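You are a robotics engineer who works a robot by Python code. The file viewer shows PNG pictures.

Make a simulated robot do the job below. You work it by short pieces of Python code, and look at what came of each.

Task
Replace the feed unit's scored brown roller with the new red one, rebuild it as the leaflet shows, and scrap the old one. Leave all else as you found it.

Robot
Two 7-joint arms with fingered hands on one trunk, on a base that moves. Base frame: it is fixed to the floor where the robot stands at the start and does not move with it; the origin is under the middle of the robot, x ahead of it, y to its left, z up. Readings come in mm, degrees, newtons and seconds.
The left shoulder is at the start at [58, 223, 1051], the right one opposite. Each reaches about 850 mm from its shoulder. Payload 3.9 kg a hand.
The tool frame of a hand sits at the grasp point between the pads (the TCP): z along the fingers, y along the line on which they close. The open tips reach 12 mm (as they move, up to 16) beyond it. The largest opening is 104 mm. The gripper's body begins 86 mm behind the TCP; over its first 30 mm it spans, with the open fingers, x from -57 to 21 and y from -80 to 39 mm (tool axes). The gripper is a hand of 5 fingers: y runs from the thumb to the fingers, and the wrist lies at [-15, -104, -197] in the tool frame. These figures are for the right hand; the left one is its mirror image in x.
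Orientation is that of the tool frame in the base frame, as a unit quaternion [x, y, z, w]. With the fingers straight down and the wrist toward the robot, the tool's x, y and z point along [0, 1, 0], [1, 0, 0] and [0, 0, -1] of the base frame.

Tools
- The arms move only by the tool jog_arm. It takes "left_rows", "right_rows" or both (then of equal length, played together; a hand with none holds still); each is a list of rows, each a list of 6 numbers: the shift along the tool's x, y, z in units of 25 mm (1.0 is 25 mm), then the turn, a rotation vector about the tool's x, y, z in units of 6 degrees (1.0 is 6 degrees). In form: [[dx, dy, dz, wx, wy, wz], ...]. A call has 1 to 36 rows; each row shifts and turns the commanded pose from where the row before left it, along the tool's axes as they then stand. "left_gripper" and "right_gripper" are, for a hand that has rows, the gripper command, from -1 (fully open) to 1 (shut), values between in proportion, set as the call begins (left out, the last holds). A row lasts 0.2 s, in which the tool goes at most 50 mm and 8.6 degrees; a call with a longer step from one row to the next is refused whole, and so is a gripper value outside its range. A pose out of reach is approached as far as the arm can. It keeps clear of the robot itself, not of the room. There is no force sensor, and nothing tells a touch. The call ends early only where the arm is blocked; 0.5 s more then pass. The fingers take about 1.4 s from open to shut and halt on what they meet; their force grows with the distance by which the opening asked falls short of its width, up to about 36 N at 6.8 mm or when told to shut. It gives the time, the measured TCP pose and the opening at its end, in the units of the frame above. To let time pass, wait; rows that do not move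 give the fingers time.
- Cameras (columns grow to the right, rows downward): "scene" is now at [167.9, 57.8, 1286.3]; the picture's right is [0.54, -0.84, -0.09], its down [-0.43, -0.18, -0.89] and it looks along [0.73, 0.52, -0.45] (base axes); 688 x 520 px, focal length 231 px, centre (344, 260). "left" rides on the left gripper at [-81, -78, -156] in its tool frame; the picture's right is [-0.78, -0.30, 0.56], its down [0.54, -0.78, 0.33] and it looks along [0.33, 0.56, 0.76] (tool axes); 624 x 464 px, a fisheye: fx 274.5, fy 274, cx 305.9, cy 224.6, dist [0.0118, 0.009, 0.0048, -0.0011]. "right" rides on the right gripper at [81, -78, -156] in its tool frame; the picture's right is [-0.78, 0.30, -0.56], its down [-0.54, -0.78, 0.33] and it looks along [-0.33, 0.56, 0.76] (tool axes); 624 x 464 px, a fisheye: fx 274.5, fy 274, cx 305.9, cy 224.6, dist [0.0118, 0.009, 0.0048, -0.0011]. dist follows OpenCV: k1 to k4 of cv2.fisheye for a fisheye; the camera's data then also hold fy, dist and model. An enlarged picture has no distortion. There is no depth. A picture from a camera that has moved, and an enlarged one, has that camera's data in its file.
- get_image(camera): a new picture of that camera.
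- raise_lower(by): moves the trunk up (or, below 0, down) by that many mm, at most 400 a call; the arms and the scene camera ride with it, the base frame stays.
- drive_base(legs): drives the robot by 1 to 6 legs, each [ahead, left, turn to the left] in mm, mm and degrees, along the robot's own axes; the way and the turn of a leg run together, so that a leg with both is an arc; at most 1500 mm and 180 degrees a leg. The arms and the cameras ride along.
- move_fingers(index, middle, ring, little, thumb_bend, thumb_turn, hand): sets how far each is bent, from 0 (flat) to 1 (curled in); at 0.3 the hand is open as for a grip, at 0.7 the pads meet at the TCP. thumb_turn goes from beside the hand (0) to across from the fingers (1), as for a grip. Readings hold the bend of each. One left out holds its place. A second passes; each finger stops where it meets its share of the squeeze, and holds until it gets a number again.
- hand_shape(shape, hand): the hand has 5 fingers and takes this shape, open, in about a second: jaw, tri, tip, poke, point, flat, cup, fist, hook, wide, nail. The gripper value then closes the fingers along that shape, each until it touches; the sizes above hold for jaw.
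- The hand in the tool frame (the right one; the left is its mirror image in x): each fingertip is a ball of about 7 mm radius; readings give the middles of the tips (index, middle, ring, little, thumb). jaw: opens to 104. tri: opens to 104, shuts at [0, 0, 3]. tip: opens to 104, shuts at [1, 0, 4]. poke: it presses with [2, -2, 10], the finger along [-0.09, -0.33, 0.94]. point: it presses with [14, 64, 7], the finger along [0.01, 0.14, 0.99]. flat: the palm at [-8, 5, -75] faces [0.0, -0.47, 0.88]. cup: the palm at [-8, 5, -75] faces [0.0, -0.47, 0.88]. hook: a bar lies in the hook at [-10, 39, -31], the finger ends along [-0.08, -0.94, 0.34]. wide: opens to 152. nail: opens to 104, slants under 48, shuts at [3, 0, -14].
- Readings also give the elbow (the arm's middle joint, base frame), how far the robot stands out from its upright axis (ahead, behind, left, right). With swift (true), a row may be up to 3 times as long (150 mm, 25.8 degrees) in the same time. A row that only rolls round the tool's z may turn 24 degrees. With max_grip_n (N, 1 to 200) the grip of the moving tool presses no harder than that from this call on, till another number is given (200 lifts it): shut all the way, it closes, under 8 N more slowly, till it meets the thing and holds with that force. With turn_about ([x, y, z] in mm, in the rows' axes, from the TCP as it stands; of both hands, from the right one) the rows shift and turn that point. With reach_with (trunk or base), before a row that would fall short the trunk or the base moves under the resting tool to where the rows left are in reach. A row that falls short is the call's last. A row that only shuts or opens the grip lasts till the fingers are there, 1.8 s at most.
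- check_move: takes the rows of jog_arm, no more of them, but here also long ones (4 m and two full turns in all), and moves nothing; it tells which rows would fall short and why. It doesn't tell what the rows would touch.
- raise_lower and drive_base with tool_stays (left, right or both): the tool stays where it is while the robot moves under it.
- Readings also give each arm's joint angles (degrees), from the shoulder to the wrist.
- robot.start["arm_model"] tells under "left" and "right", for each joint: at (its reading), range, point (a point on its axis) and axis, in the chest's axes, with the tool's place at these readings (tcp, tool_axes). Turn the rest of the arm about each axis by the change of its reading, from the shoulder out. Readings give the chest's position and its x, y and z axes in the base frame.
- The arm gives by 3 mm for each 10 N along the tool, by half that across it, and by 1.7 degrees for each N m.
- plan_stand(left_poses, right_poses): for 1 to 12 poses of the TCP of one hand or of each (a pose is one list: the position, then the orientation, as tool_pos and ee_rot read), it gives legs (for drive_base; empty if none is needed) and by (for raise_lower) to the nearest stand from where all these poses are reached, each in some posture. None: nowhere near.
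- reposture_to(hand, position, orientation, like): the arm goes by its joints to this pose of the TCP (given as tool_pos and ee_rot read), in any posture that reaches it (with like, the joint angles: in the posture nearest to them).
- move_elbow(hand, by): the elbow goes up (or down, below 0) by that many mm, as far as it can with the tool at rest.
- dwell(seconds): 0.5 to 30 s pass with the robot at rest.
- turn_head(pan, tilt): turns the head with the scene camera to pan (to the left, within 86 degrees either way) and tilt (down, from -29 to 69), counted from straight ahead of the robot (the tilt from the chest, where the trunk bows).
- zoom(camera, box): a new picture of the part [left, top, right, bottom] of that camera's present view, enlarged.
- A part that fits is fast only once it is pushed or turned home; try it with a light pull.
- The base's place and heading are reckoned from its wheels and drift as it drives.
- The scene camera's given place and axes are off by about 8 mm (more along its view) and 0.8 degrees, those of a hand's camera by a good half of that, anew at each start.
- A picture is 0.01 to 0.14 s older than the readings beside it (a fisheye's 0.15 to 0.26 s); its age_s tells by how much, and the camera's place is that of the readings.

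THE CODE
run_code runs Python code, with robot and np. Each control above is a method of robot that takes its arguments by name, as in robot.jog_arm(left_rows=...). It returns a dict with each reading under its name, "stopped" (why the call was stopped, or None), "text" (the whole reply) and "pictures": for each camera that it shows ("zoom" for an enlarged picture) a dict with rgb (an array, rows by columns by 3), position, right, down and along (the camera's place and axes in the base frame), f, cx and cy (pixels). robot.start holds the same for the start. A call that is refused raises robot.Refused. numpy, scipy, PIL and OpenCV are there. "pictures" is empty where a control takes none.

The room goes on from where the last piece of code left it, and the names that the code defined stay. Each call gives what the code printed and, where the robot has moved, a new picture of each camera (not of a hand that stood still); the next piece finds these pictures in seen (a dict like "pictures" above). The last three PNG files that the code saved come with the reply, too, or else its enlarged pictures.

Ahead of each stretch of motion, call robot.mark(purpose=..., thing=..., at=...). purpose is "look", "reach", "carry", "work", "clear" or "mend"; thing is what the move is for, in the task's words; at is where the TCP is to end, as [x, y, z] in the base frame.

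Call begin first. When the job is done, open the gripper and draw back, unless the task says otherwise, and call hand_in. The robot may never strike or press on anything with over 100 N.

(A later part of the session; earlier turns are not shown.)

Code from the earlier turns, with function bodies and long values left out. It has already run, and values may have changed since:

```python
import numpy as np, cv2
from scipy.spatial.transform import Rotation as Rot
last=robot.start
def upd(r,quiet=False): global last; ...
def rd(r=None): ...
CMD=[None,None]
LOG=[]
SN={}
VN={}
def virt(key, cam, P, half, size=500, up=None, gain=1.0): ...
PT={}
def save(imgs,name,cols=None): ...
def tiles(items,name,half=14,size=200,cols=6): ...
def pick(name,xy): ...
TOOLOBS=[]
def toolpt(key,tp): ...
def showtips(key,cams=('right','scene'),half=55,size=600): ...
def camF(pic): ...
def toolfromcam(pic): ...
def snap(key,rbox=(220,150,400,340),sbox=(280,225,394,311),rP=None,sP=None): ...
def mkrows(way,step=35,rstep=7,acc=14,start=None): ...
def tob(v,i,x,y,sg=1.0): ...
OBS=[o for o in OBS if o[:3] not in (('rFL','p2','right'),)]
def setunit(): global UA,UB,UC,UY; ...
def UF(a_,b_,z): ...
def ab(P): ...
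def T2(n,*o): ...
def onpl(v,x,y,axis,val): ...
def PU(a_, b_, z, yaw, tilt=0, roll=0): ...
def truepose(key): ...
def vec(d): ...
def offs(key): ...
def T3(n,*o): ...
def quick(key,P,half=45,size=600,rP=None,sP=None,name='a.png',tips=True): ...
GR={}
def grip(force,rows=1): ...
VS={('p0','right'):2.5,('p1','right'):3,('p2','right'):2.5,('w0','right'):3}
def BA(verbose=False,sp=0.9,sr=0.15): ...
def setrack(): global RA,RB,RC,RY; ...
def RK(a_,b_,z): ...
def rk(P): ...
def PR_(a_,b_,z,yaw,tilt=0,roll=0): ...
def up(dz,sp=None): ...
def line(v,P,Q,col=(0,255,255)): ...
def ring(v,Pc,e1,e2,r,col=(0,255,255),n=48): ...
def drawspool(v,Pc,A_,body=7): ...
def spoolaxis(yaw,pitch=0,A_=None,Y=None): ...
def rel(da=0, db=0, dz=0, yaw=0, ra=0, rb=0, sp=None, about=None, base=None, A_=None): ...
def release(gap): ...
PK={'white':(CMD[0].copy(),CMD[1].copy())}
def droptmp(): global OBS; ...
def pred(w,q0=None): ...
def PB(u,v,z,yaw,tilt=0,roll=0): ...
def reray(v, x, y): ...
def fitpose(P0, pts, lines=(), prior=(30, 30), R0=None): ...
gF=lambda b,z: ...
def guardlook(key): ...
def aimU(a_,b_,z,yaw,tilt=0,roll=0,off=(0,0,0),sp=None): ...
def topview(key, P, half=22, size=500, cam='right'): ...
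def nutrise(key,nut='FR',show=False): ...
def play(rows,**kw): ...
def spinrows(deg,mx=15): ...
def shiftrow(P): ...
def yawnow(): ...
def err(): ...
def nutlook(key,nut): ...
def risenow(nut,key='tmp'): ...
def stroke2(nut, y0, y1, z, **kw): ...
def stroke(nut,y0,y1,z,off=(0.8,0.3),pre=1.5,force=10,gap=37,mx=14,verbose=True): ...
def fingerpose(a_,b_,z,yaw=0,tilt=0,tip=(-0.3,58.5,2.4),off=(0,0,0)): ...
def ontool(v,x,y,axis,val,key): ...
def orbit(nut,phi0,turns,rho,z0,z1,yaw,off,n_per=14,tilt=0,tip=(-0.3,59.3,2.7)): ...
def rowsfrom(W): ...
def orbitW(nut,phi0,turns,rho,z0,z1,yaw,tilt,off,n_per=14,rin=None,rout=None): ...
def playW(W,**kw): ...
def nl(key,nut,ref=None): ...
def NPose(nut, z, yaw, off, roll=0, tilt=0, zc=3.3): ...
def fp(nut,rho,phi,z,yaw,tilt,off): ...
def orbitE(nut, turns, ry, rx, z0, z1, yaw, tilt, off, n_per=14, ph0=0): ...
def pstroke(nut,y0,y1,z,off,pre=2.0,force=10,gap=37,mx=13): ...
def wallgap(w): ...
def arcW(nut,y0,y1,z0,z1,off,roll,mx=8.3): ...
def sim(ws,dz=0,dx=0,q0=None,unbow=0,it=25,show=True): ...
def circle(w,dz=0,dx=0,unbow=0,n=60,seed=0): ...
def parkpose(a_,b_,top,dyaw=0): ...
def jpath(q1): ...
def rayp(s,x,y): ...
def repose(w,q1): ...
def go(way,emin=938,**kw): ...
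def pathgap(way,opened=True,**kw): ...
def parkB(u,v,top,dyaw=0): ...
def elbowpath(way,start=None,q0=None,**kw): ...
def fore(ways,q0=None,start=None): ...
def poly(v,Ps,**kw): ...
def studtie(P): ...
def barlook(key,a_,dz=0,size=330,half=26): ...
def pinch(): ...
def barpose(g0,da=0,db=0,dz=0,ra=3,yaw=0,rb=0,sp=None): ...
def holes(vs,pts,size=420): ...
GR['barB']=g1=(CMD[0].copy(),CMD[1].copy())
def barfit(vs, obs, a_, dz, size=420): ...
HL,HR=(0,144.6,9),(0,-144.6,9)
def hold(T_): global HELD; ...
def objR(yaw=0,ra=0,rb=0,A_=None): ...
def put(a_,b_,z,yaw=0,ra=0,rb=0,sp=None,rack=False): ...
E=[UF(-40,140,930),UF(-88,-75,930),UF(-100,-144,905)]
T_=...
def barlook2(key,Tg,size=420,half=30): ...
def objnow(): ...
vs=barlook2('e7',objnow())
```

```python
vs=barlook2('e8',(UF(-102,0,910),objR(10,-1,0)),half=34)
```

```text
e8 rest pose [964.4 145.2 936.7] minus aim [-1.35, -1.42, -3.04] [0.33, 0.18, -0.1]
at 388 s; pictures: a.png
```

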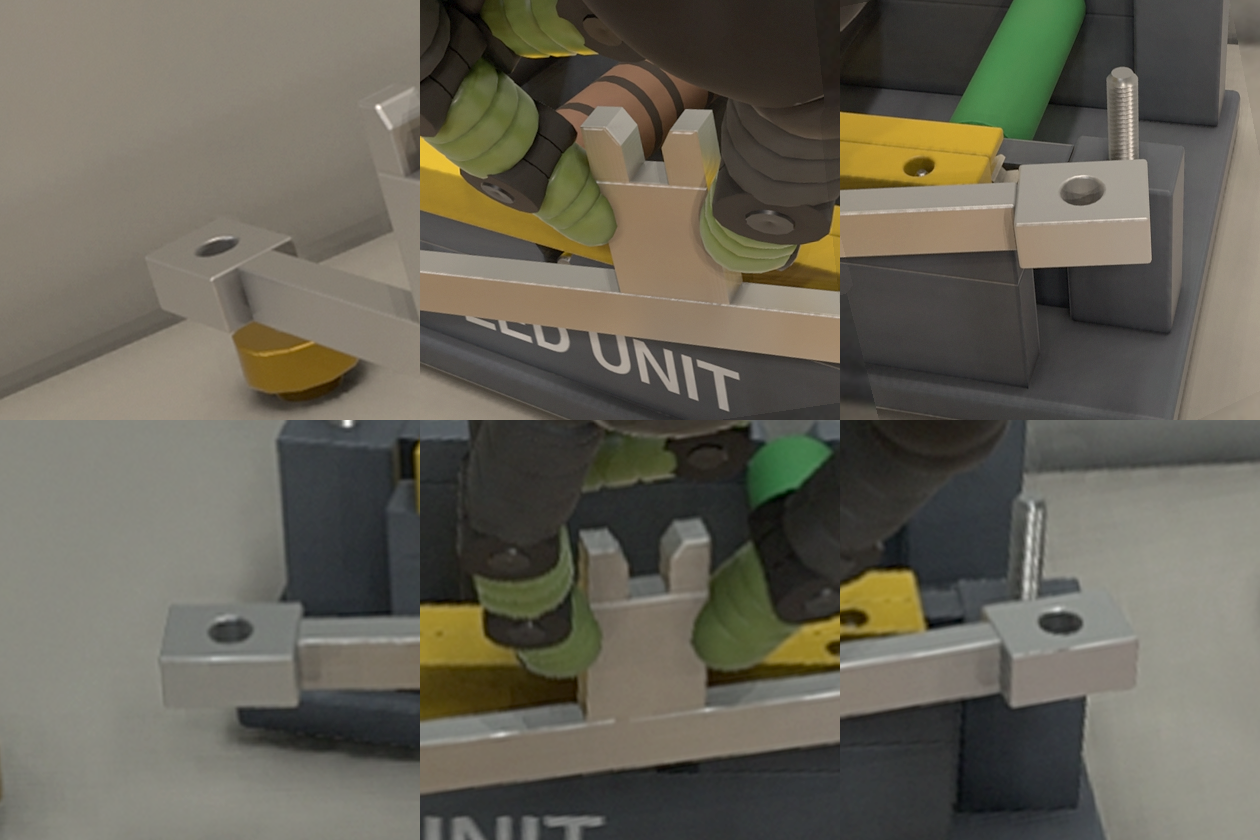

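```python
Hprev=HELD
T_=barfit(vs,[(0,216,245,HL),(3,230,628,HL),(2,1082,190,HR),(5,1061,620,HR),(1,619,292,(-3,-65,10)),(1,728,303,(-3,-85,10)),(1,583,128,(-3,-65,43)),(4,587,722,(-3,-65,10)),(4,706,712,(-3,-85,10)),(4,587,560,(-3,-65,43)),(4,708,546,(-3,-85,43))],-100,8)
print([ab(T_[0]+T_[1]@np.array([0,b_,0])) for b_ in (-145,-75,0,75,145)])
hold(T_)
print('hand in bar frame',Rot.from_matrix(HELD[1]@g1[1].T@objR()).as_euler('xyz',degrees=True).round(1),HELD[0].round(1))
```

```text
shift [2.33, -2.83, -3.67] rot(a,b,z) [-0.45, -3.29, 11.71] sd [0.24, 0.12, 0.17, 0.1, 0.52, 0.1] maxres 2.24
[array([ -68.3, -144.8,  908.9]), array([-82.5, -76.3, 908. ]), array([-97.7,  -2.8, 906.9]), array([-112.9,   70.6,  905.9]), array([-127. ,  139.2,  905. ])]
hand in bar frame [ 6.3  4.  -3.2] [ -0.6 -73.2  31.9]
at 388 s; pictures: none, as the robot has not moved
```

```python
robot.mark(purpose='carry',thing='back bar',at=list(put(-89,0,851,2)[0]))
go([put(-90,0,905,2.5,1.5,-2)],step=2.5,rstep=1.0,hold=2)
vs=barlook2('e9',objnow(),half=34)
```

```text
elbow low [ 700. -197. 1073.] leaflet 164.0 end q [ 74. 102. -58. 104. 107. -46. -44.] ikerr 0.0
t 390.1 uvz [959.8 148.2 933.5] gap 12.0 q [ 73. 103. -59. 104. 109. -45. -45.] elbow [ 689. -199. 1083.]
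 bend [0.66, 1.0, 1.0, 1.0, 0.62, 1.0] tips [[1.1, 11.8, 4.0], [-9.4, -2.1, -58.6], [-25.5, -3.8, -65.9], [-36.6, -5.3, -69.5], [3.4, -15.8, 2.4]]
 err uvz [-2.84, 0.85, -1.42] rot(u,v,z) [0.13, 0.25, 0.27]
e9 rest pose [960.  148.6 932.3] minus aim [-2.61, 1.23, -2.67] [0.14, 0.34, 0.13]
at 390 s; pictures: scene, right, a.png
```

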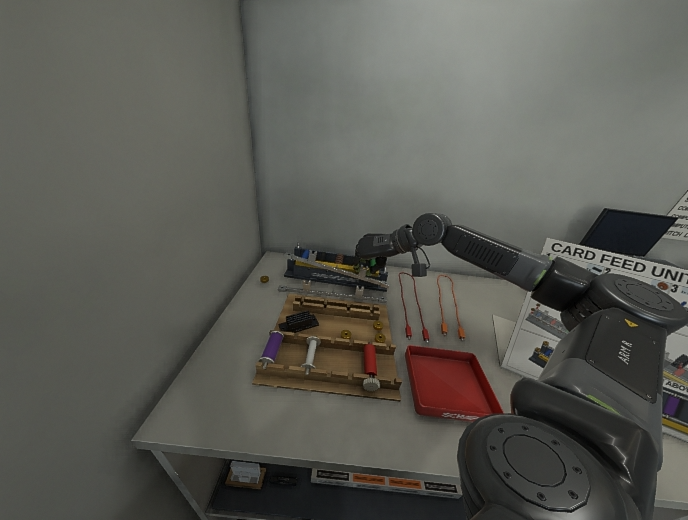

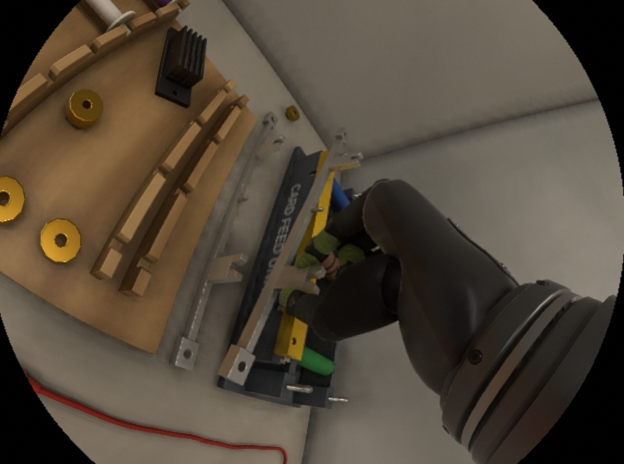

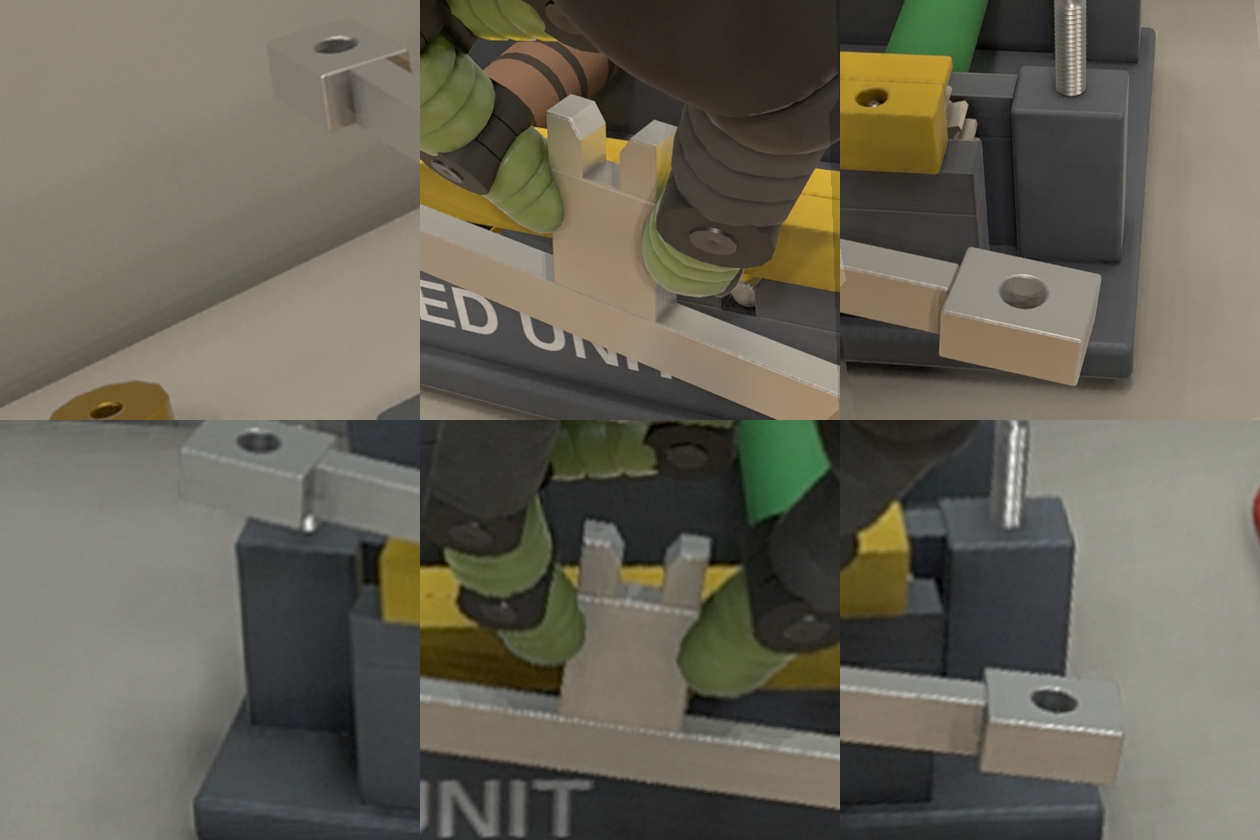

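```python
ims=[]
for k in range(6):
    r=upd(robot.dwell(seconds=0.5 if k<4 else 1.5));print(r['t'],r['right_fingertips'][0],r['right_fingertips'][4],r['right_finger_gap'])
    ims.append(cv2.resize(robot.get_image(camera='right')['pictures']['right']['rgb'][90:410,150:400],None,fx=0.9,fy=0.9))
save(ims,'a.png',6)
```

```text
390.6 [1.1, 11.8, 4.0] [3.4, -15.8, 2.4] 12.0
391.1 [1.1, 11.8, 4.0] [1.1, -16.2, 2.5] 11.7
391.6 [1.1, 11.8, 4.0] [-2.3, -16.2, 1.3] 11.5
392.1 [1.1, 11.8, 4.0] [-1.4, -16.3, 1.9] 11.6
393.6 [1.1, 11.8, 4.0] [-1.4, -16.3, 1.9] 11.6
395.1 [1.1, 11.8, 4.0] [1.9, -15.6, 2.0] 11.7
at 395 s; pictures: scene, a.png
```

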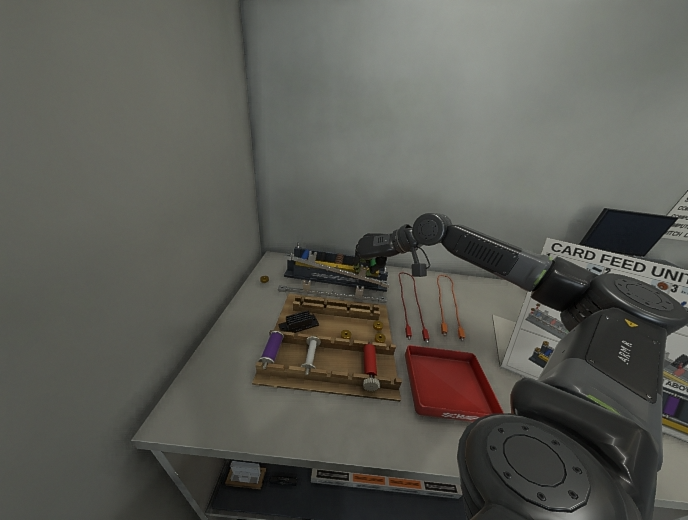

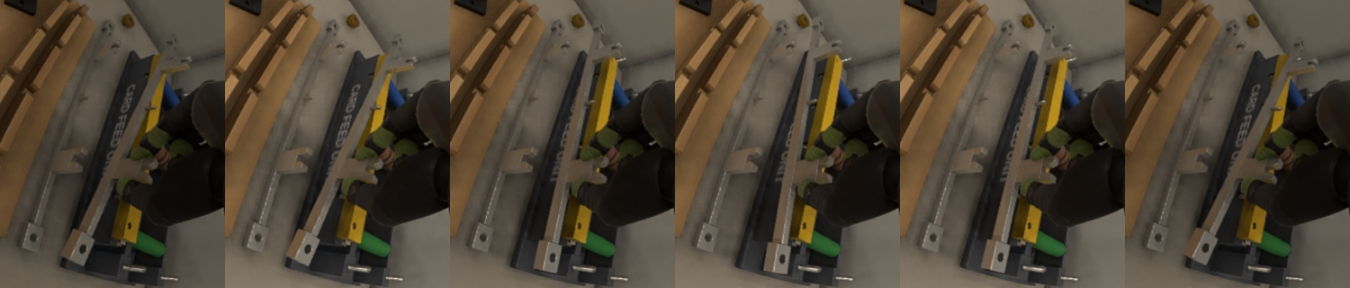

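```python
r=upd(robot.jog_arm(right_rows=[[0.]*6],right_gripper=1,max_grip_n=15));print(r['t'],r['right_fingertips'][0],r['right_fingertips'][4],r['right_finger_gap'])
ims=[cv2.resize(r['pictures']['right']['rgb'][90:410,150:400],None,fx=0.9,fy=0.9)] if 'right' in r['pictures'] else []
for k in range(4):
    r=upd(robot.dwell(seconds=0.6));print(r['t'],r['right_fingertips'][0],r['right_fingertips'][4],r['right_finger_gap'])
    ims.append(cv2.resize(robot.get_image(camera='right')['pictures']['right']['rgb'][90:410,150:400],None,fx=0.9,fy=0.9))
save(ims,'a.png',6)
```

```text
395.8 [3.0, 11.7, 4.5] [-3.6, -16.5, 2.1] 11.8
396.4 [1.5, 10.8, 3.3] [1.8, -17.5, 2.2] 12.6
397.0 [3.4, 12.5, 5.0] [0.0, -17.1, 2.8] 12.5
397.6 [1.4, 11.1, 4.0] [2.7, -16.9, 3.7] 13.0
398.2 [0.6, 12.0, 4.1] [2.1, -16.3, 2.4] 13.0
at 398 s; pictures: scene, a.png
```

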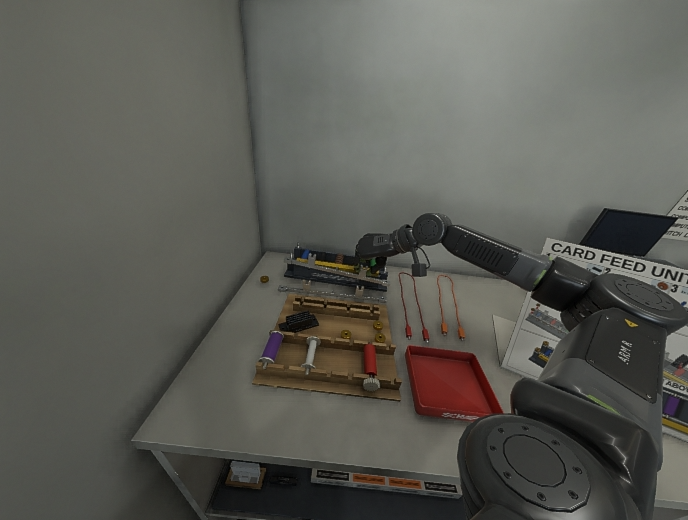

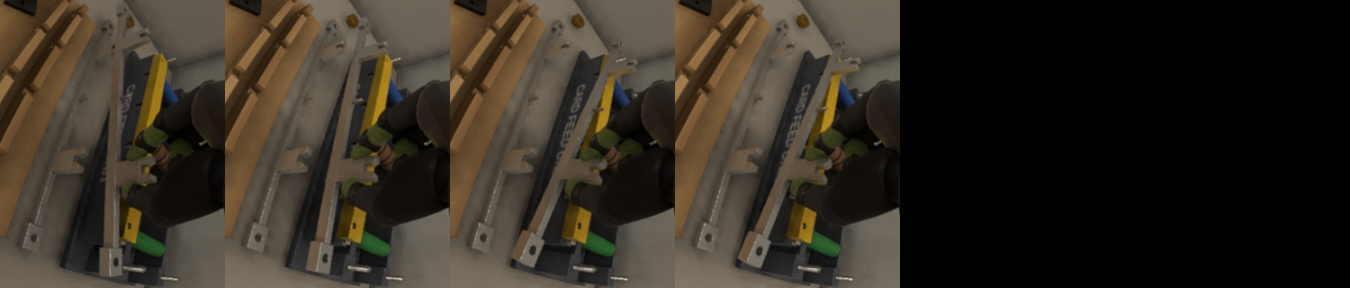

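```python
vs=barlook2('e10',(UF(-78,0,910),objR(-7,4,0)),half=36)
save([virt('e10',c_,UF(-65,60,915),120,(700,420),gain=1.15) for c_ in ('right','scene')],'b.png',2)
```

```text
e10 rest pose [960.2 148.6 932.5] minus aim [-2.46, 1.26, -2.44] [0.17, 0.3, 0.14]
at 398 s; pictures: a.png, b.png
```

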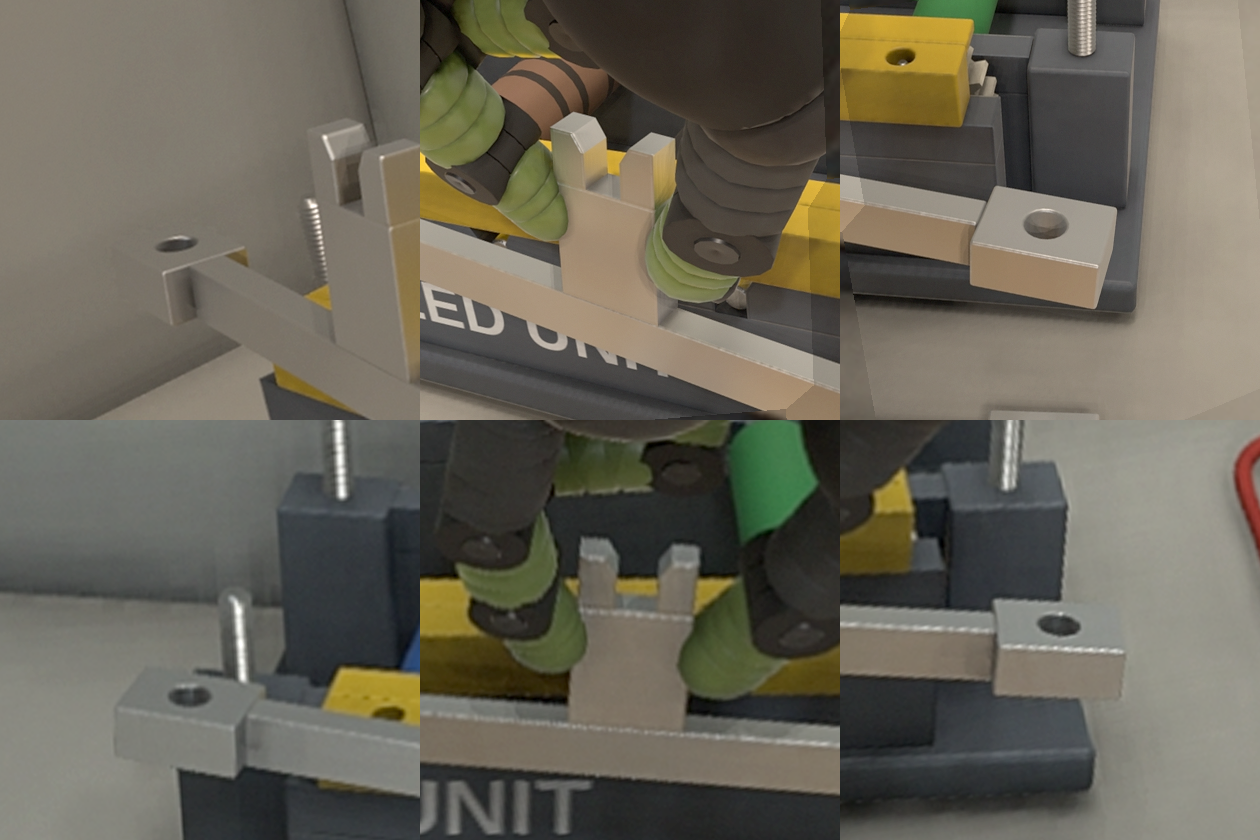

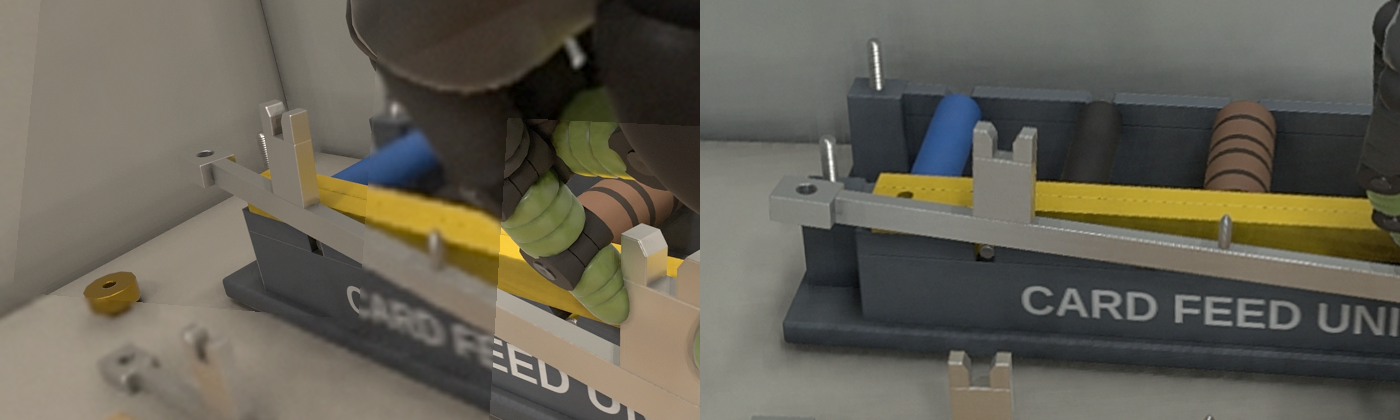

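```python
b0_=(CMD[0].copy(),CMD[1].copy())
go([barpose(b0_,0.5,-12,-14,0,1.5),barpose(b0_,1,-20,-34,-0.5,2.3),barpose(b0_,1,-20,-49.5,-1.2,2.5,sp=6)],step=11,rstep=2,hold=2)
vs=barlook2('e11',(UF(-89,-20,856),objR(0.5,2,0)),half=36)
```

```text
elbow low [ 688. -206. 1081.] leaflet 174.0 end q [ 73. 105. -67. 103. 114. -39. -56.] ikerr 0.0
t 400.1 uvz [961.9 125.6 883.2] gap 12.9 q [ 73. 105. -68. 103. 116. -39. -58.] elbow [ 681. -206. 1083.]
 bend [0.65, 1.0, 1.0, 1.0, 0.62, 1.0] tips [[0.6, 12.0, 4.1], [-9.4, -2.1, -58.6], [-25.5, -3.8, -65.9], [-36.6, -5.3, -69.5], [0.8, -16.7, 2.6]]
 err uvz [-0.82, -1.71, -2.23] rot(u,v,z) [0.19, -0.04, 0.26]
e11 rest pose [961.2 126.3 883.3] minus aim [-1.53, -0.97, -2.08] [0.26, 0.29, 0.06]
at 400 s; pictures: scene, right, a.png
```

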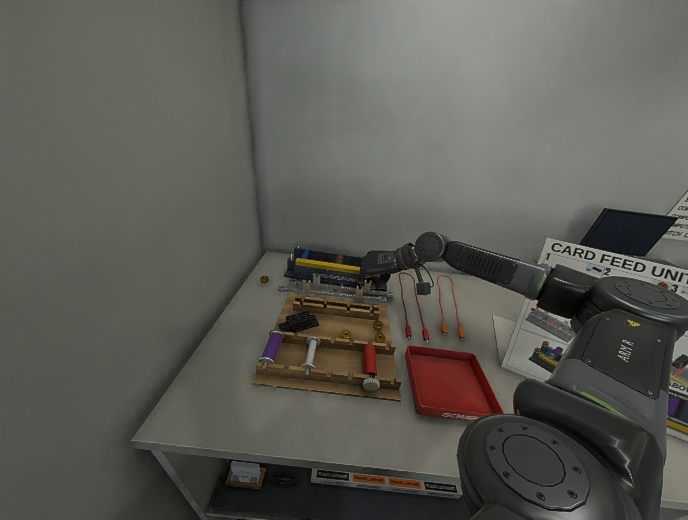

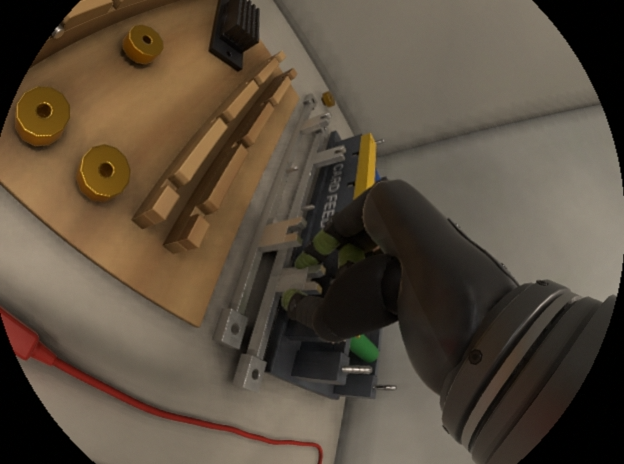

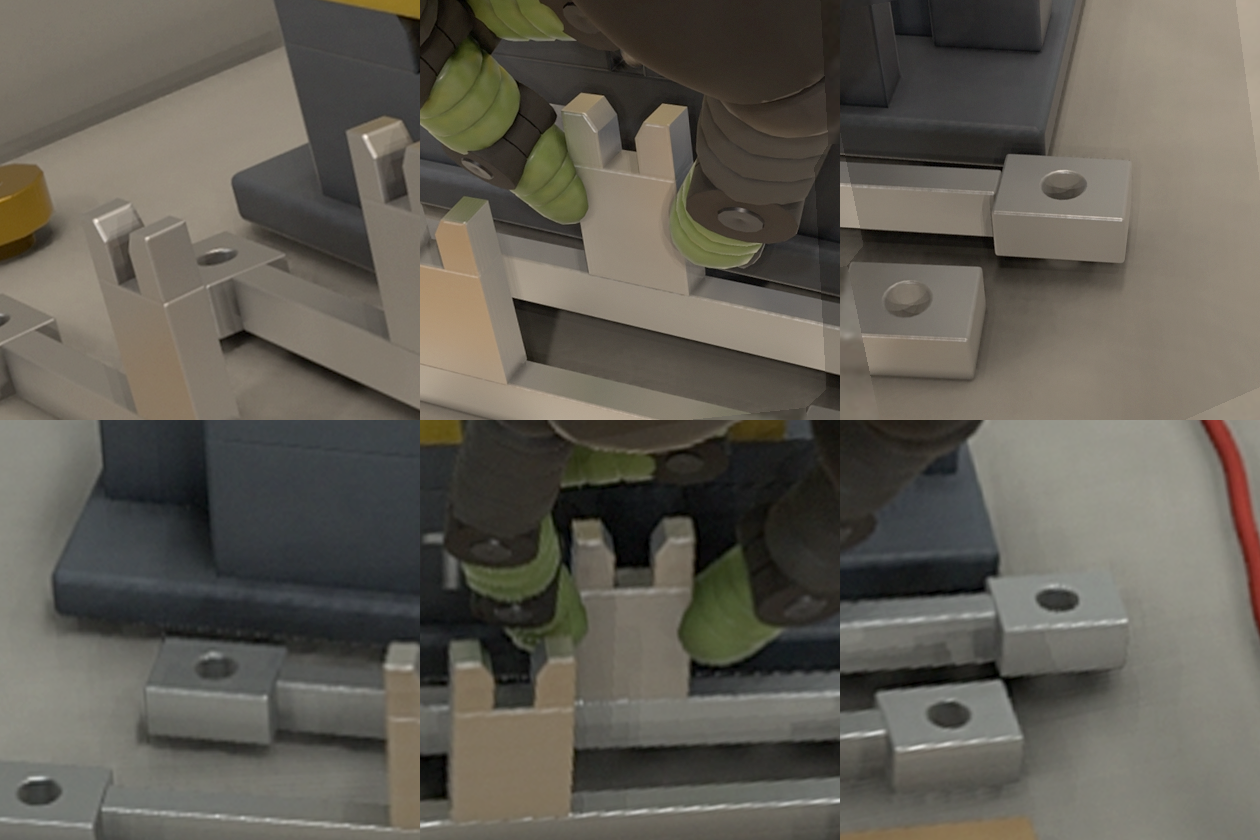

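```python
H=holes(vs,[((217,256),(216,665)),((1064,185),(1057,599))])
dzR=H[1][2]-859.8;dzL=H[0][2]-859.8;dn=0.76*dzR+0.24*dzL;print(dzL,dzR,dn)
go([barpose(b0_,0.5,-20,-49.5-dn-0.7,-1.2,2.5)],step=3,hold=1);print(err())
PK['barB']=(CMD[0].copy(),CMD[1].copy())
robot.mark(purpose='clear',thing='back bar',at=list(up(60)[0]))
release(32)
vs=barlook2('e12',(UF(-89,-20,851),objR(0.5,0,0)),half=36)
```

```text
L [-91.3 123.3 862.6] [0.7 0.7]
R [ -83.9 -166.7  863.1] [0.5 0.5]
len 290.1 yaw 1.46 ra -0.09
2.8205352055982758 3.2562301195711143 3.151663340217633
elbow low [ 683. -210. 1083.] leaflet 177.0 end q [ 72. 105. -68. 103. 114. -38. -57.] ikerr 0.0
t 400.9 uvz [960.8 127.6 879.7] gap 12.9 q [ 73. 105. -68. 103. 116. -38. -58.] elbow [ 681. -206. 1083.]
 bend [0.65, 1.0, 1.0, 1.0, 0.62, 1.0] tips [[0.6, 12.0, 4.1], [-9.4, -2.1, -58.6], [-25.5, -3.8, -65.9], [-36.6, -5.3, -69.5], [0.8, -16.7, 2.6]]
 err uvz [-1.45, 0.24, -1.87] rot(u,v,z) [0.19, -0.04, 0.26]
[-1.5  0.2 -1.9]
t 402.4 uvz [960.8 127.6 880. ] gap 31.6 q [ 73. 105. -68. 103. 116. -38. -58.] elbow [ 680. -212. 1083.]
 bend [0.56, 0.94, 0.97, 0.97, 0.57, 1.0] tips [[0.6, 24.2, 4.5], [-8.8, -4.1, -47.9], [-24.9, -8.3, -57.6], [-36.1, -7.9, -62.2], [-0.1, -23.5, 2.8]]
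e12 rest pose [960.  127.2 881.2] minus aim [-2.2, -0.18, -0.35] [0.38, 0.25, 0.04]
at 402 s; pictures: scene, right, a.png
```

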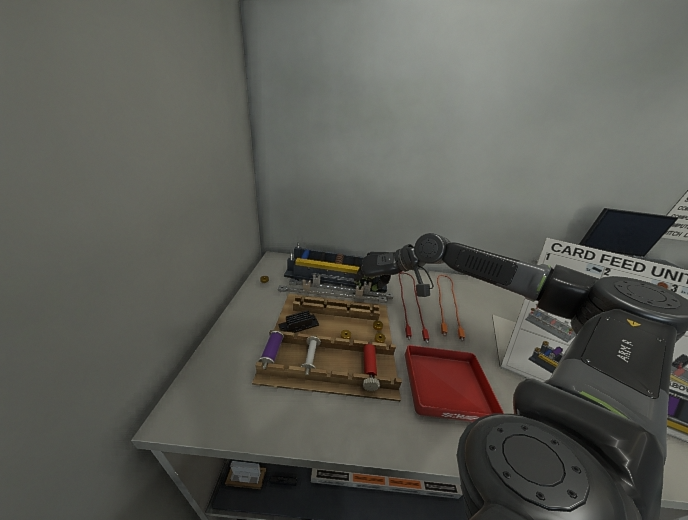

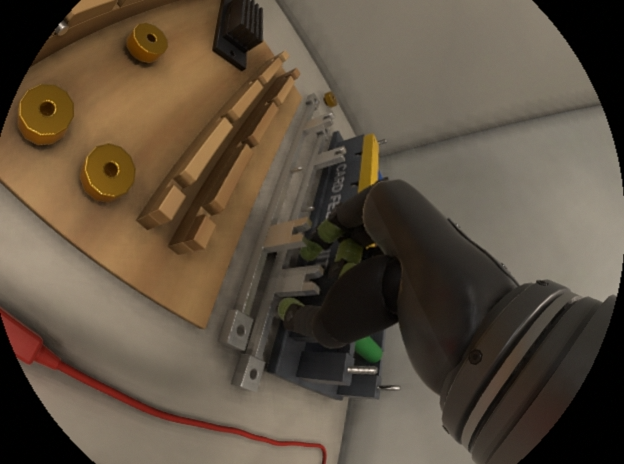

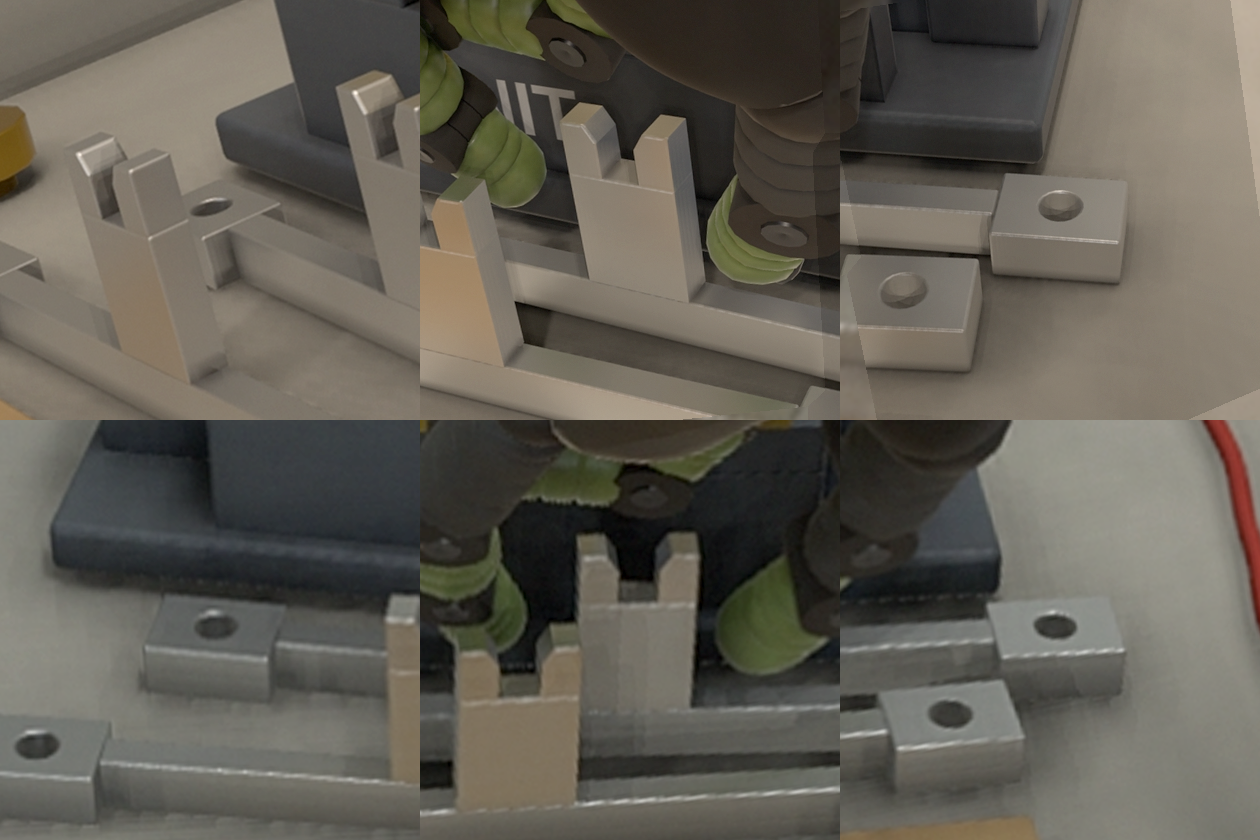

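```python
HB=holes(vs,[((211,206),(216,625)),((1060,205),(1055,625))])
for n in ('pinF','pinB'):pass
print('first try',ab(GR['guard'][0]),np.degrees(Rot.from_matrix(PU(0,0,0,0)[1].T@GR['guard'][1]).as_rotvec()).round(1))
OFF=np.array([-1.0,0,-1.5])
hov=aimU(-56,2,965,0,off=OFF)
fore([[up(25,10),up(62),hov],[aimU(-56,2,916,0,off=OFF)],[aimU(-56,2,960,0,off=OFF),PB(880,340,950,50),PB(780,400,930,90),PB(780,400,864,90)],[PB(780,400,960,90),aimU(0,0,960,88),aimU(0,0,900,88)],[aimU(0,0,960,88),PR_(152,0,950,0),PR_(152,0,895,0)],[PR_(152,0,950,0),PR_(0,-80,950,90),PR_(0,-80,879,90)],[PR_(0,-80,950,90),aimU(0,0,960,88)]])
robot.mark(purpose='reach',thing='yellow guard',at=list(aimU(-56,2,916,0)[0]))
go([up(25,10),up(62),hov],rstep=8)
r=upd(robot.hand_shape(shape='tri',hand='right'));rd()
go([aimU(-56,2,938,0,off=OFF)],gap=27,step=8,hold=2)
PG=UF(-56,0,913)
snap('g0',rbox=None,sbox=None,rP=[PG,PT['sFR'],PT['sBR'],PT['sFL'],PT['sBL'],PT['wL'],PT['wR']],sP=[PG])
vs=[virt('g0',c_,PG,45,600) for c_ in ('right','scene')];save(vs,'a.png')
tiles([(n,'g0','right') for n in ('wL','wR','sFR','sFL','sBR','sBL','tF')],'b.png',cols=7,size=200,half=10)
```

```text
L [-90.3 123.5 861.1] [0.1 0.1]
R [ -85.3 -166.   859.1] [0. 0.]
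len 289.5 yaw 0.99 ra 0.39
first try [-58.1   0.6 917.4] [-21.    0.   -0.2]
  low [ 793.  -31. 1013.] end [ 793.  -31. 1013.] [  82.   64.  -44.   92.   45. -105.   59.] err 0.0
  low [787. -47. 998.] end [787. -47. 998.] [ 75.  66. -44.  94.  45. -99.  64.] err 0.0
  low [786.  14. 948.] end [786.  14. 948.] [ 68.  53. -44. 106.  75. -76.   2.] err 0.0
  low [788.  17. 952.] end [ 797.   -6. 1006.] [ 82.  59. -37.  47.  87. -88. -53.] err 0.0
  low [ 769.  -98. 1006.] end [ 769.  -98. 1006.] [  66.   75.  -43.  124.   53. -106.   84.] err 0.0
  low [ 771.  -94. 1007.] end [ 611. -253. 1101.] [ 80. 119. -70. 139. 113. -50. -26.] err 0.0
  low [ 787.  -57. 1032.] end [ 800.    2. 1048.] [ 96.  59. -49.  43.  90. -92. -52.] err 0.0
elbow low [ 793.  -30. 1012.] leaflet 118.0 end q [  82.   64.  -43.   92.   45. -105.   59.] ikerr 0.0
t 406.3 uvz [997.5 220.6 964.4] gap 31.6 q [  82.   66.  -44.   93.   47. -104.   60.] elbow [ 792.  -34. 1017.]
 bend [0.56, 0.93, 0.95, 0.96, 0.57, 1.0] tips [[0.6, 24.2, 4.5], [-8.9, -4.6, -47.0], [-25.2, -6.5, -54.8], [-37.1, -7.9, -62.9], [-0.1, -23.5, 2.8]]
 err uvz [-2.16, -1.1, -2.1] rot(u,v,z) [0.42, 0.4, 0.39]
t 407.2 uvz [997.6 220.5 964.6] gap 100.8 q [  82.   66.  -44.   93.   47. -104.   60.] elbow [ 792.  -34. 1017.]
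 bend [0.32, 0.33, 0.95, 0.96, 0.31, 0.97] tips [[7.1, 55.8, 4.4], [-9.0, 55.1, 4.5], [-25.2, -6.5, -54.8], [-37.1, -7.9, -62.9], [0.5, -59.3, 1.8]]
elbow low [ 790.  -42. 1009.] leaflet 999.0 end q [  78.   66.  -45.   93.   46. -101.   62.] ikerr 0.0
t 408.9 uvz [996. 222. 938.] gap 26.5 q [  78.   67.  -44.   94.   47. -102.   63.] elbow [ 793.  -44. 1007.]
 bend [0.62, 0.61, 0.96, 0.97, 0.6, 1.0] tips [[7.9, 17.9, 3.8], [-9.1, 18.0, 2.6], [-25.3, -6.8, -56.2], [-35.6, -7.1, -62.1], [-0.1, -18.7, 2.2]]
 err uvz [-3.65, 0.27, -1.5] rot(u,v,z) [0.39, 0.25, -0.19]
g0 rest pose [997.6 221.8 937.1] minus aim [-2.05, 0.09, -2.36] [0.49, 0.26, -0.21]
at 409 s; pictures: scene, right, a.png, b.png
```

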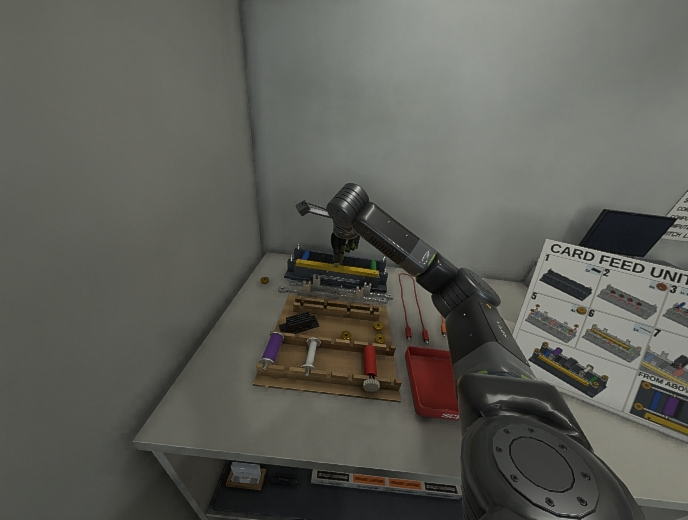

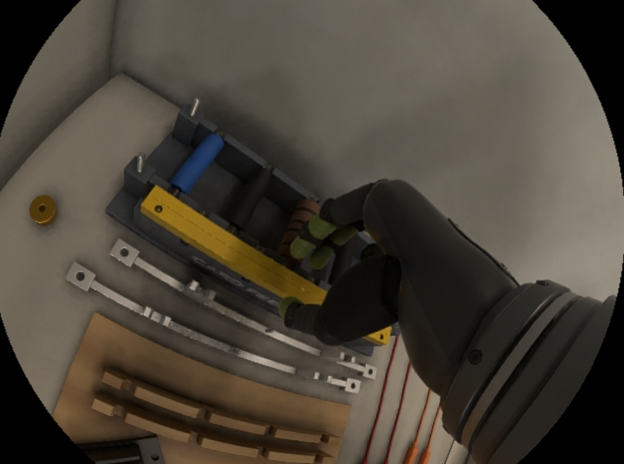

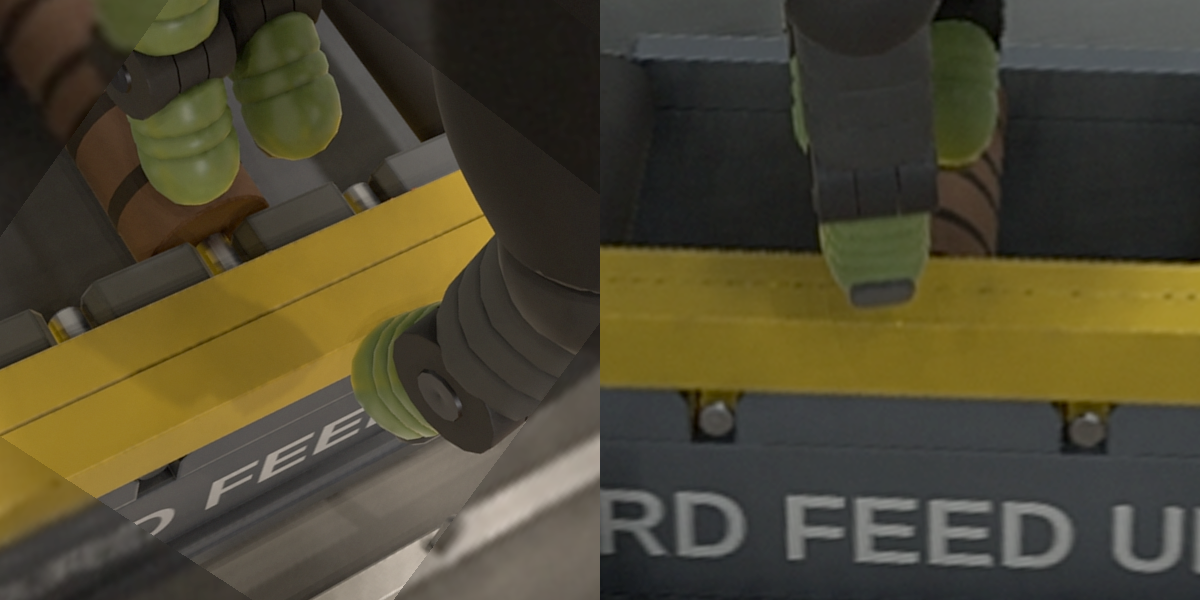

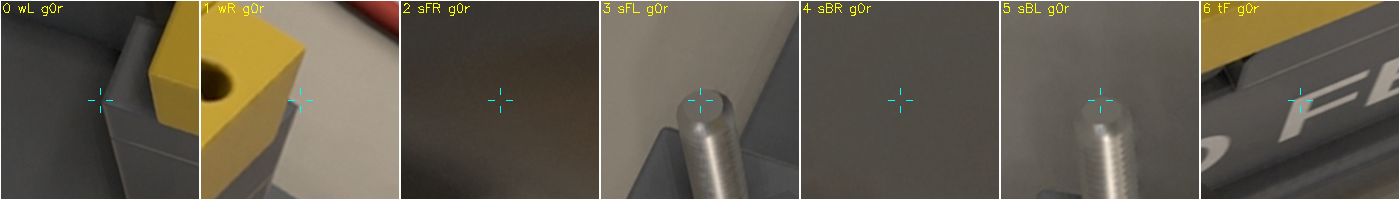

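```python
pick('b.png',[(103,103),(298,106),(703,105),(1103,110),(1299,99)]);BA();d,_=offs('g0')
for k in (0,1,4):print(ab(toolpt('g0',SN['g0']['tips'][k])))
OFF=np.array([d[0]-0.3,d[1],d[2]])
go([aimU(-55.7,0.3,915.3,0,off=OFF,sp=7)],hold=1)
snap('g1',rbox=None,sbox=None,rP=[PG],sP=[PG])
grip(16);print(err());GR['guard']=(CMD[0].copy(),CMD[1].copy())
snap('g2',rbox=None,sbox=None,rP=[PG],sP=[PG])
save([virt(k,c_,PG,32,450) for k in ('g1','g2') for c_ in ('right','scene')],'a.png',2)
```

```text
cost 4865.7 right [1.47, 2.41, -2.54, 0.36, -0.33, 0.13] scene [-4.24, -0.78, -4.24, 0.09, -0.27, 0.78] worst [('wR', 'g0', 'r', 62.26), ('sFL', 'g0', 'r', 61.14), ('sBL', 'g0', 'r', 60.49)]
unit centre [1054.9  216.2    0. ] yaw -2.77
g0 true [-107.4    2.8  898.7] true-aim [-52.01, 0.09, -40.8] rot [-0.05, -1.23, -0.92]
[-89.3  10.5 895.3]
[-89.5  -6.5 896.5]
[-126.1    3.   896.1]
elbow low [ 790.  -39. 1009.] leaflet 999.0 end q [ 84.  62. -46.  79.  43. -98.  53.] ikerr 0.0
t 411.1 uvz [1049.6  217.2  954.9] gap 25.9 q [ 83.  62. -45.  80.  43. -98.  53.] elbow [ 798.  -16. 1014.]
 bend [0.6, 0.59, 0.95, 0.96, 0.6, 1.0] tips [[9.4, 19.7, 3.6], [-9.1, 21.2, 4.5], [-24.8, -7.8, -54.5], [-35.6, -7.1, -62.1], [-0.2, -22.2, 3.7]]
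 err uvz [-1.91, 0.54, -1.2] rot(u,v,z) [0.36, 0.5, 0.01]
g1 rest pose [1050.2  217.1  955.5] minus aim [-1.34, 0.51, -0.62] [0.42, 0.31, -0.14]
t 412.7 uvz [1049.4  216.9  955. ] gap 0.0 q [ 83.  62. -45.  80.  43. -98.  53.] elbow [ 798.  -16. 1014.]
 bend [0.7, 0.71, 0.97, 0.98, 0.7, 1.0] tips [[9.3, 2.3, 4.0], [-8.8, 2.4, 3.2], [-25.1, -7.8, -58.1], [-35.7, -8.0, -63.8], [-0.7, -4.2, 1.8]]
[-2.1  0.2 -1.1]
g2 rest pose [1049.9  216.9  955.5] minus aim [-1.59, 0.29, -0.59] [0.42, 0.29, -0.15]
at 413 s; pictures: scene, right, a.png
```

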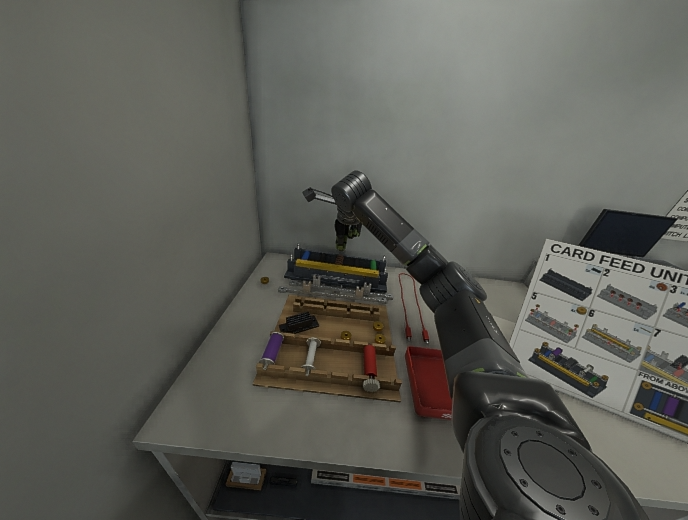

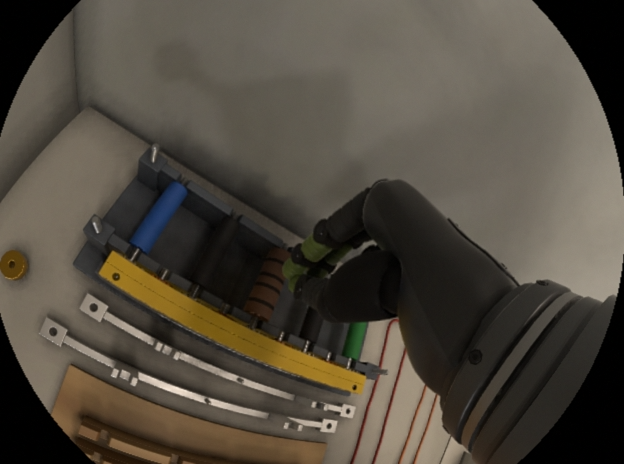

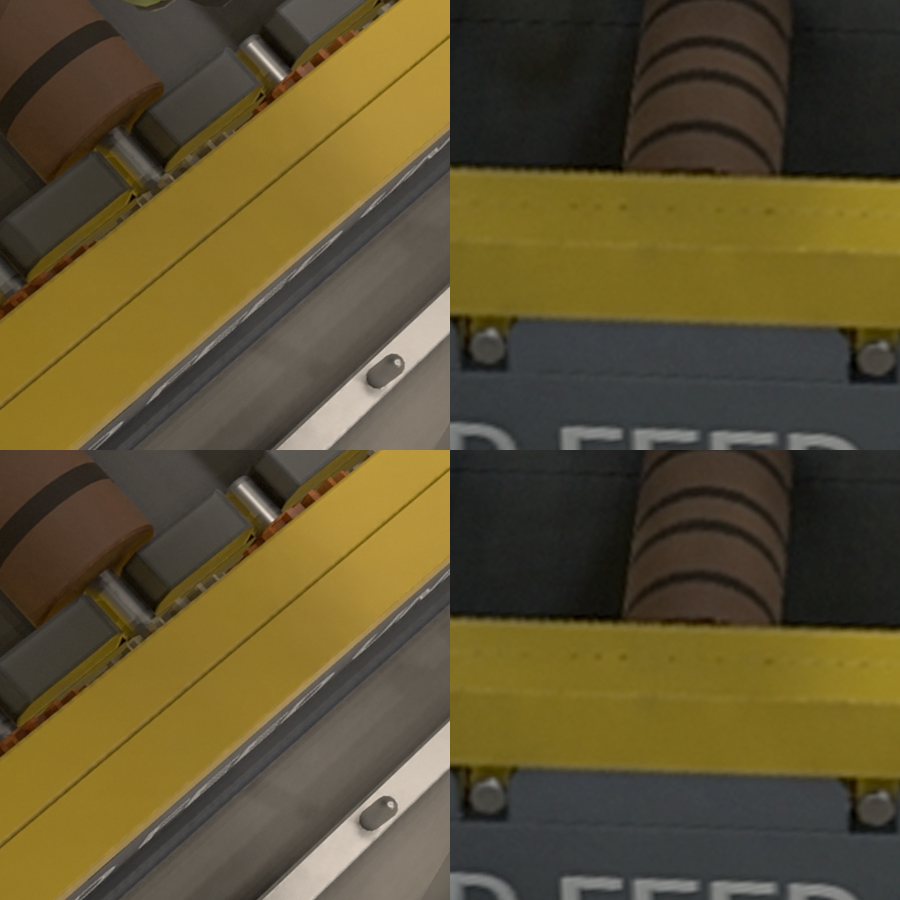

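```python
print([(o[0],o[1],o[2]) for o in OBS if o[1] in('g0','g1','g2')],[(o[0],o[1]) for o in TOOLOBS if o[0] in('g0','g1','g2')])
OBS=[o for o in OBS if o[1] not in('g0','g1','g2')];TOOLOBS[:]=[o for o in TOOLOBS if o[0] not in('g0','g1','g2')]
for k in ('g0','g1','g2'):
    for c_ in ('right','scene'):VN.pop((k,c_),None);VS.pop((k,c_),None)
print('others',sorted({o[1] for o in OBS}|{o[0] for o in TOOLOBS}))
BA();BA()
pick('b.png',[(103,103),(298,106),(703,105),(1103,110),(1299,99)]);BA();d,_=offs('g0')
for k in (0,1,4):print(ab(toolpt('g0',SN['g0']['tips'][k])))
print([ab(PT['s'+n]) for n in ('FR','FL','BR','BL')])
_snap0=snap
def snap(key,**kw):
    assert not any(o[1]==key for o in OBS) and not any(o[0]==key for o in TOOLOBS),'key in use'
    return _snap0(key,**kw)
_offs0=offs
def offs(key):
    d,r=_offs0(key);assert np.abs(d).max()<5,'offset too large';return d,r
```

```text
[('nutFL', 'g0', 'right'), ('nutBL', 'g0', 'right'), ('ghL', 'g0', 'right'), ('ghR', 'g0', 'right'), ('pinF', 'g0', 'right'), ('nutFL', 'g0', 'scene'), ('ghL', 'g0', 'scene'), ('ghR', 'g0', 'scene'), ('id0', 'g0', 'right'), ('id1', 'g0', 'right'), ('pinB', 'g0', 'right'), ('id0', 'g0', 'scene'), ('id1', 'g0', 'scene'), ('id2', 'g0', 'scene'), ('id3', 'g0', 'scene'), ('wL', 'g0', 'scene'), ('wR', 'g0', 'scene'), ('tF', 'g0', 'scene'), ('tT', 'g0', 'scene'), ('nutFL', 'g2', 'right'), ('nutBL', 'g2', 'right'), ('id0', 'g2', 'right'), ('id1', 'g2', 'right'), ('wL', 'g2', 'right'), ('wR', 'g2', 'right'), ('tF', 'g2', 'right'), ('wL', 'g0', 'right'), ('wR', 'g0', 'right'), ('sFL', 'g0', 'right'), ('sBL', 'g0', 'right'), ('tF', 'g0', 'right')] []
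others ['b0', 'c0', 'd0', 'e0', 'g3', 'g6', 'h0', 'h1', 'm0', 'm1', 'n0', 'n2', 'n5', 'p0', 'p1', 'p2', 'u0', 'u1', 'w0', 'w1', 'w2']
cost 93.3 right [2.05, 2.48, -3.6, 0.36, -0.28, 0.03] scene [-3.38, -0.91, -6.75, 0.06, -0.41, 0.74] worst [('wL', 'm1', 'r', 0.88), ('rBR', 'p2', 'r', 0.53), ('tF', 'm0', 'r', 0.52)]
unit centre [1054.7  217.1    0. ] yaw -2.73
cost 93.3 right [2.05, 2.48, -3.6, 0.36, -0.28, 0.03] scene [-3.38, -0.91, -6.75, 0.06, -0.41, 0.74] worst [('wL', 'm1', 'r', 0.88), ('rBR', 'p2', 'r', 0.53), ('tF', 'm0', 'r', 0.52)]
unit centre [1054.7  217.1    0. ] yaw -2.73
cost 95.0 right [2.0, 2.4, -3.6, 0.35, -0.26, 0.03] scene [-3.25, -0.94, -6.73, 0.05, -0.42, 0.73] worst [('wL', 'm1', 'r', 0.9), ('rBR', 'p2', 'r', 0.53), ('wL', 'p2', 's', 0.51)]
unit centre [1054.6  217.     0. ] yaw -2.73
g0 true [-57.6   2.4 937.4] true-aim [-2.51, 0.4, -2.09] rot [0.56, 0.27, -0.22]
[-39.7  10.3 933.6]
[-39.7  -6.7 934.6]
[-76.4   2.4 935.3]
[array([ -37.9, -144.5,  923.5]), array([-37.9, 144.6, 923.5]), array([  37.9, -144.5,  923.5]), array([ 38. , 144.6, 923.5])]
at 413 s; pictures: none, as the robot has not moved
```

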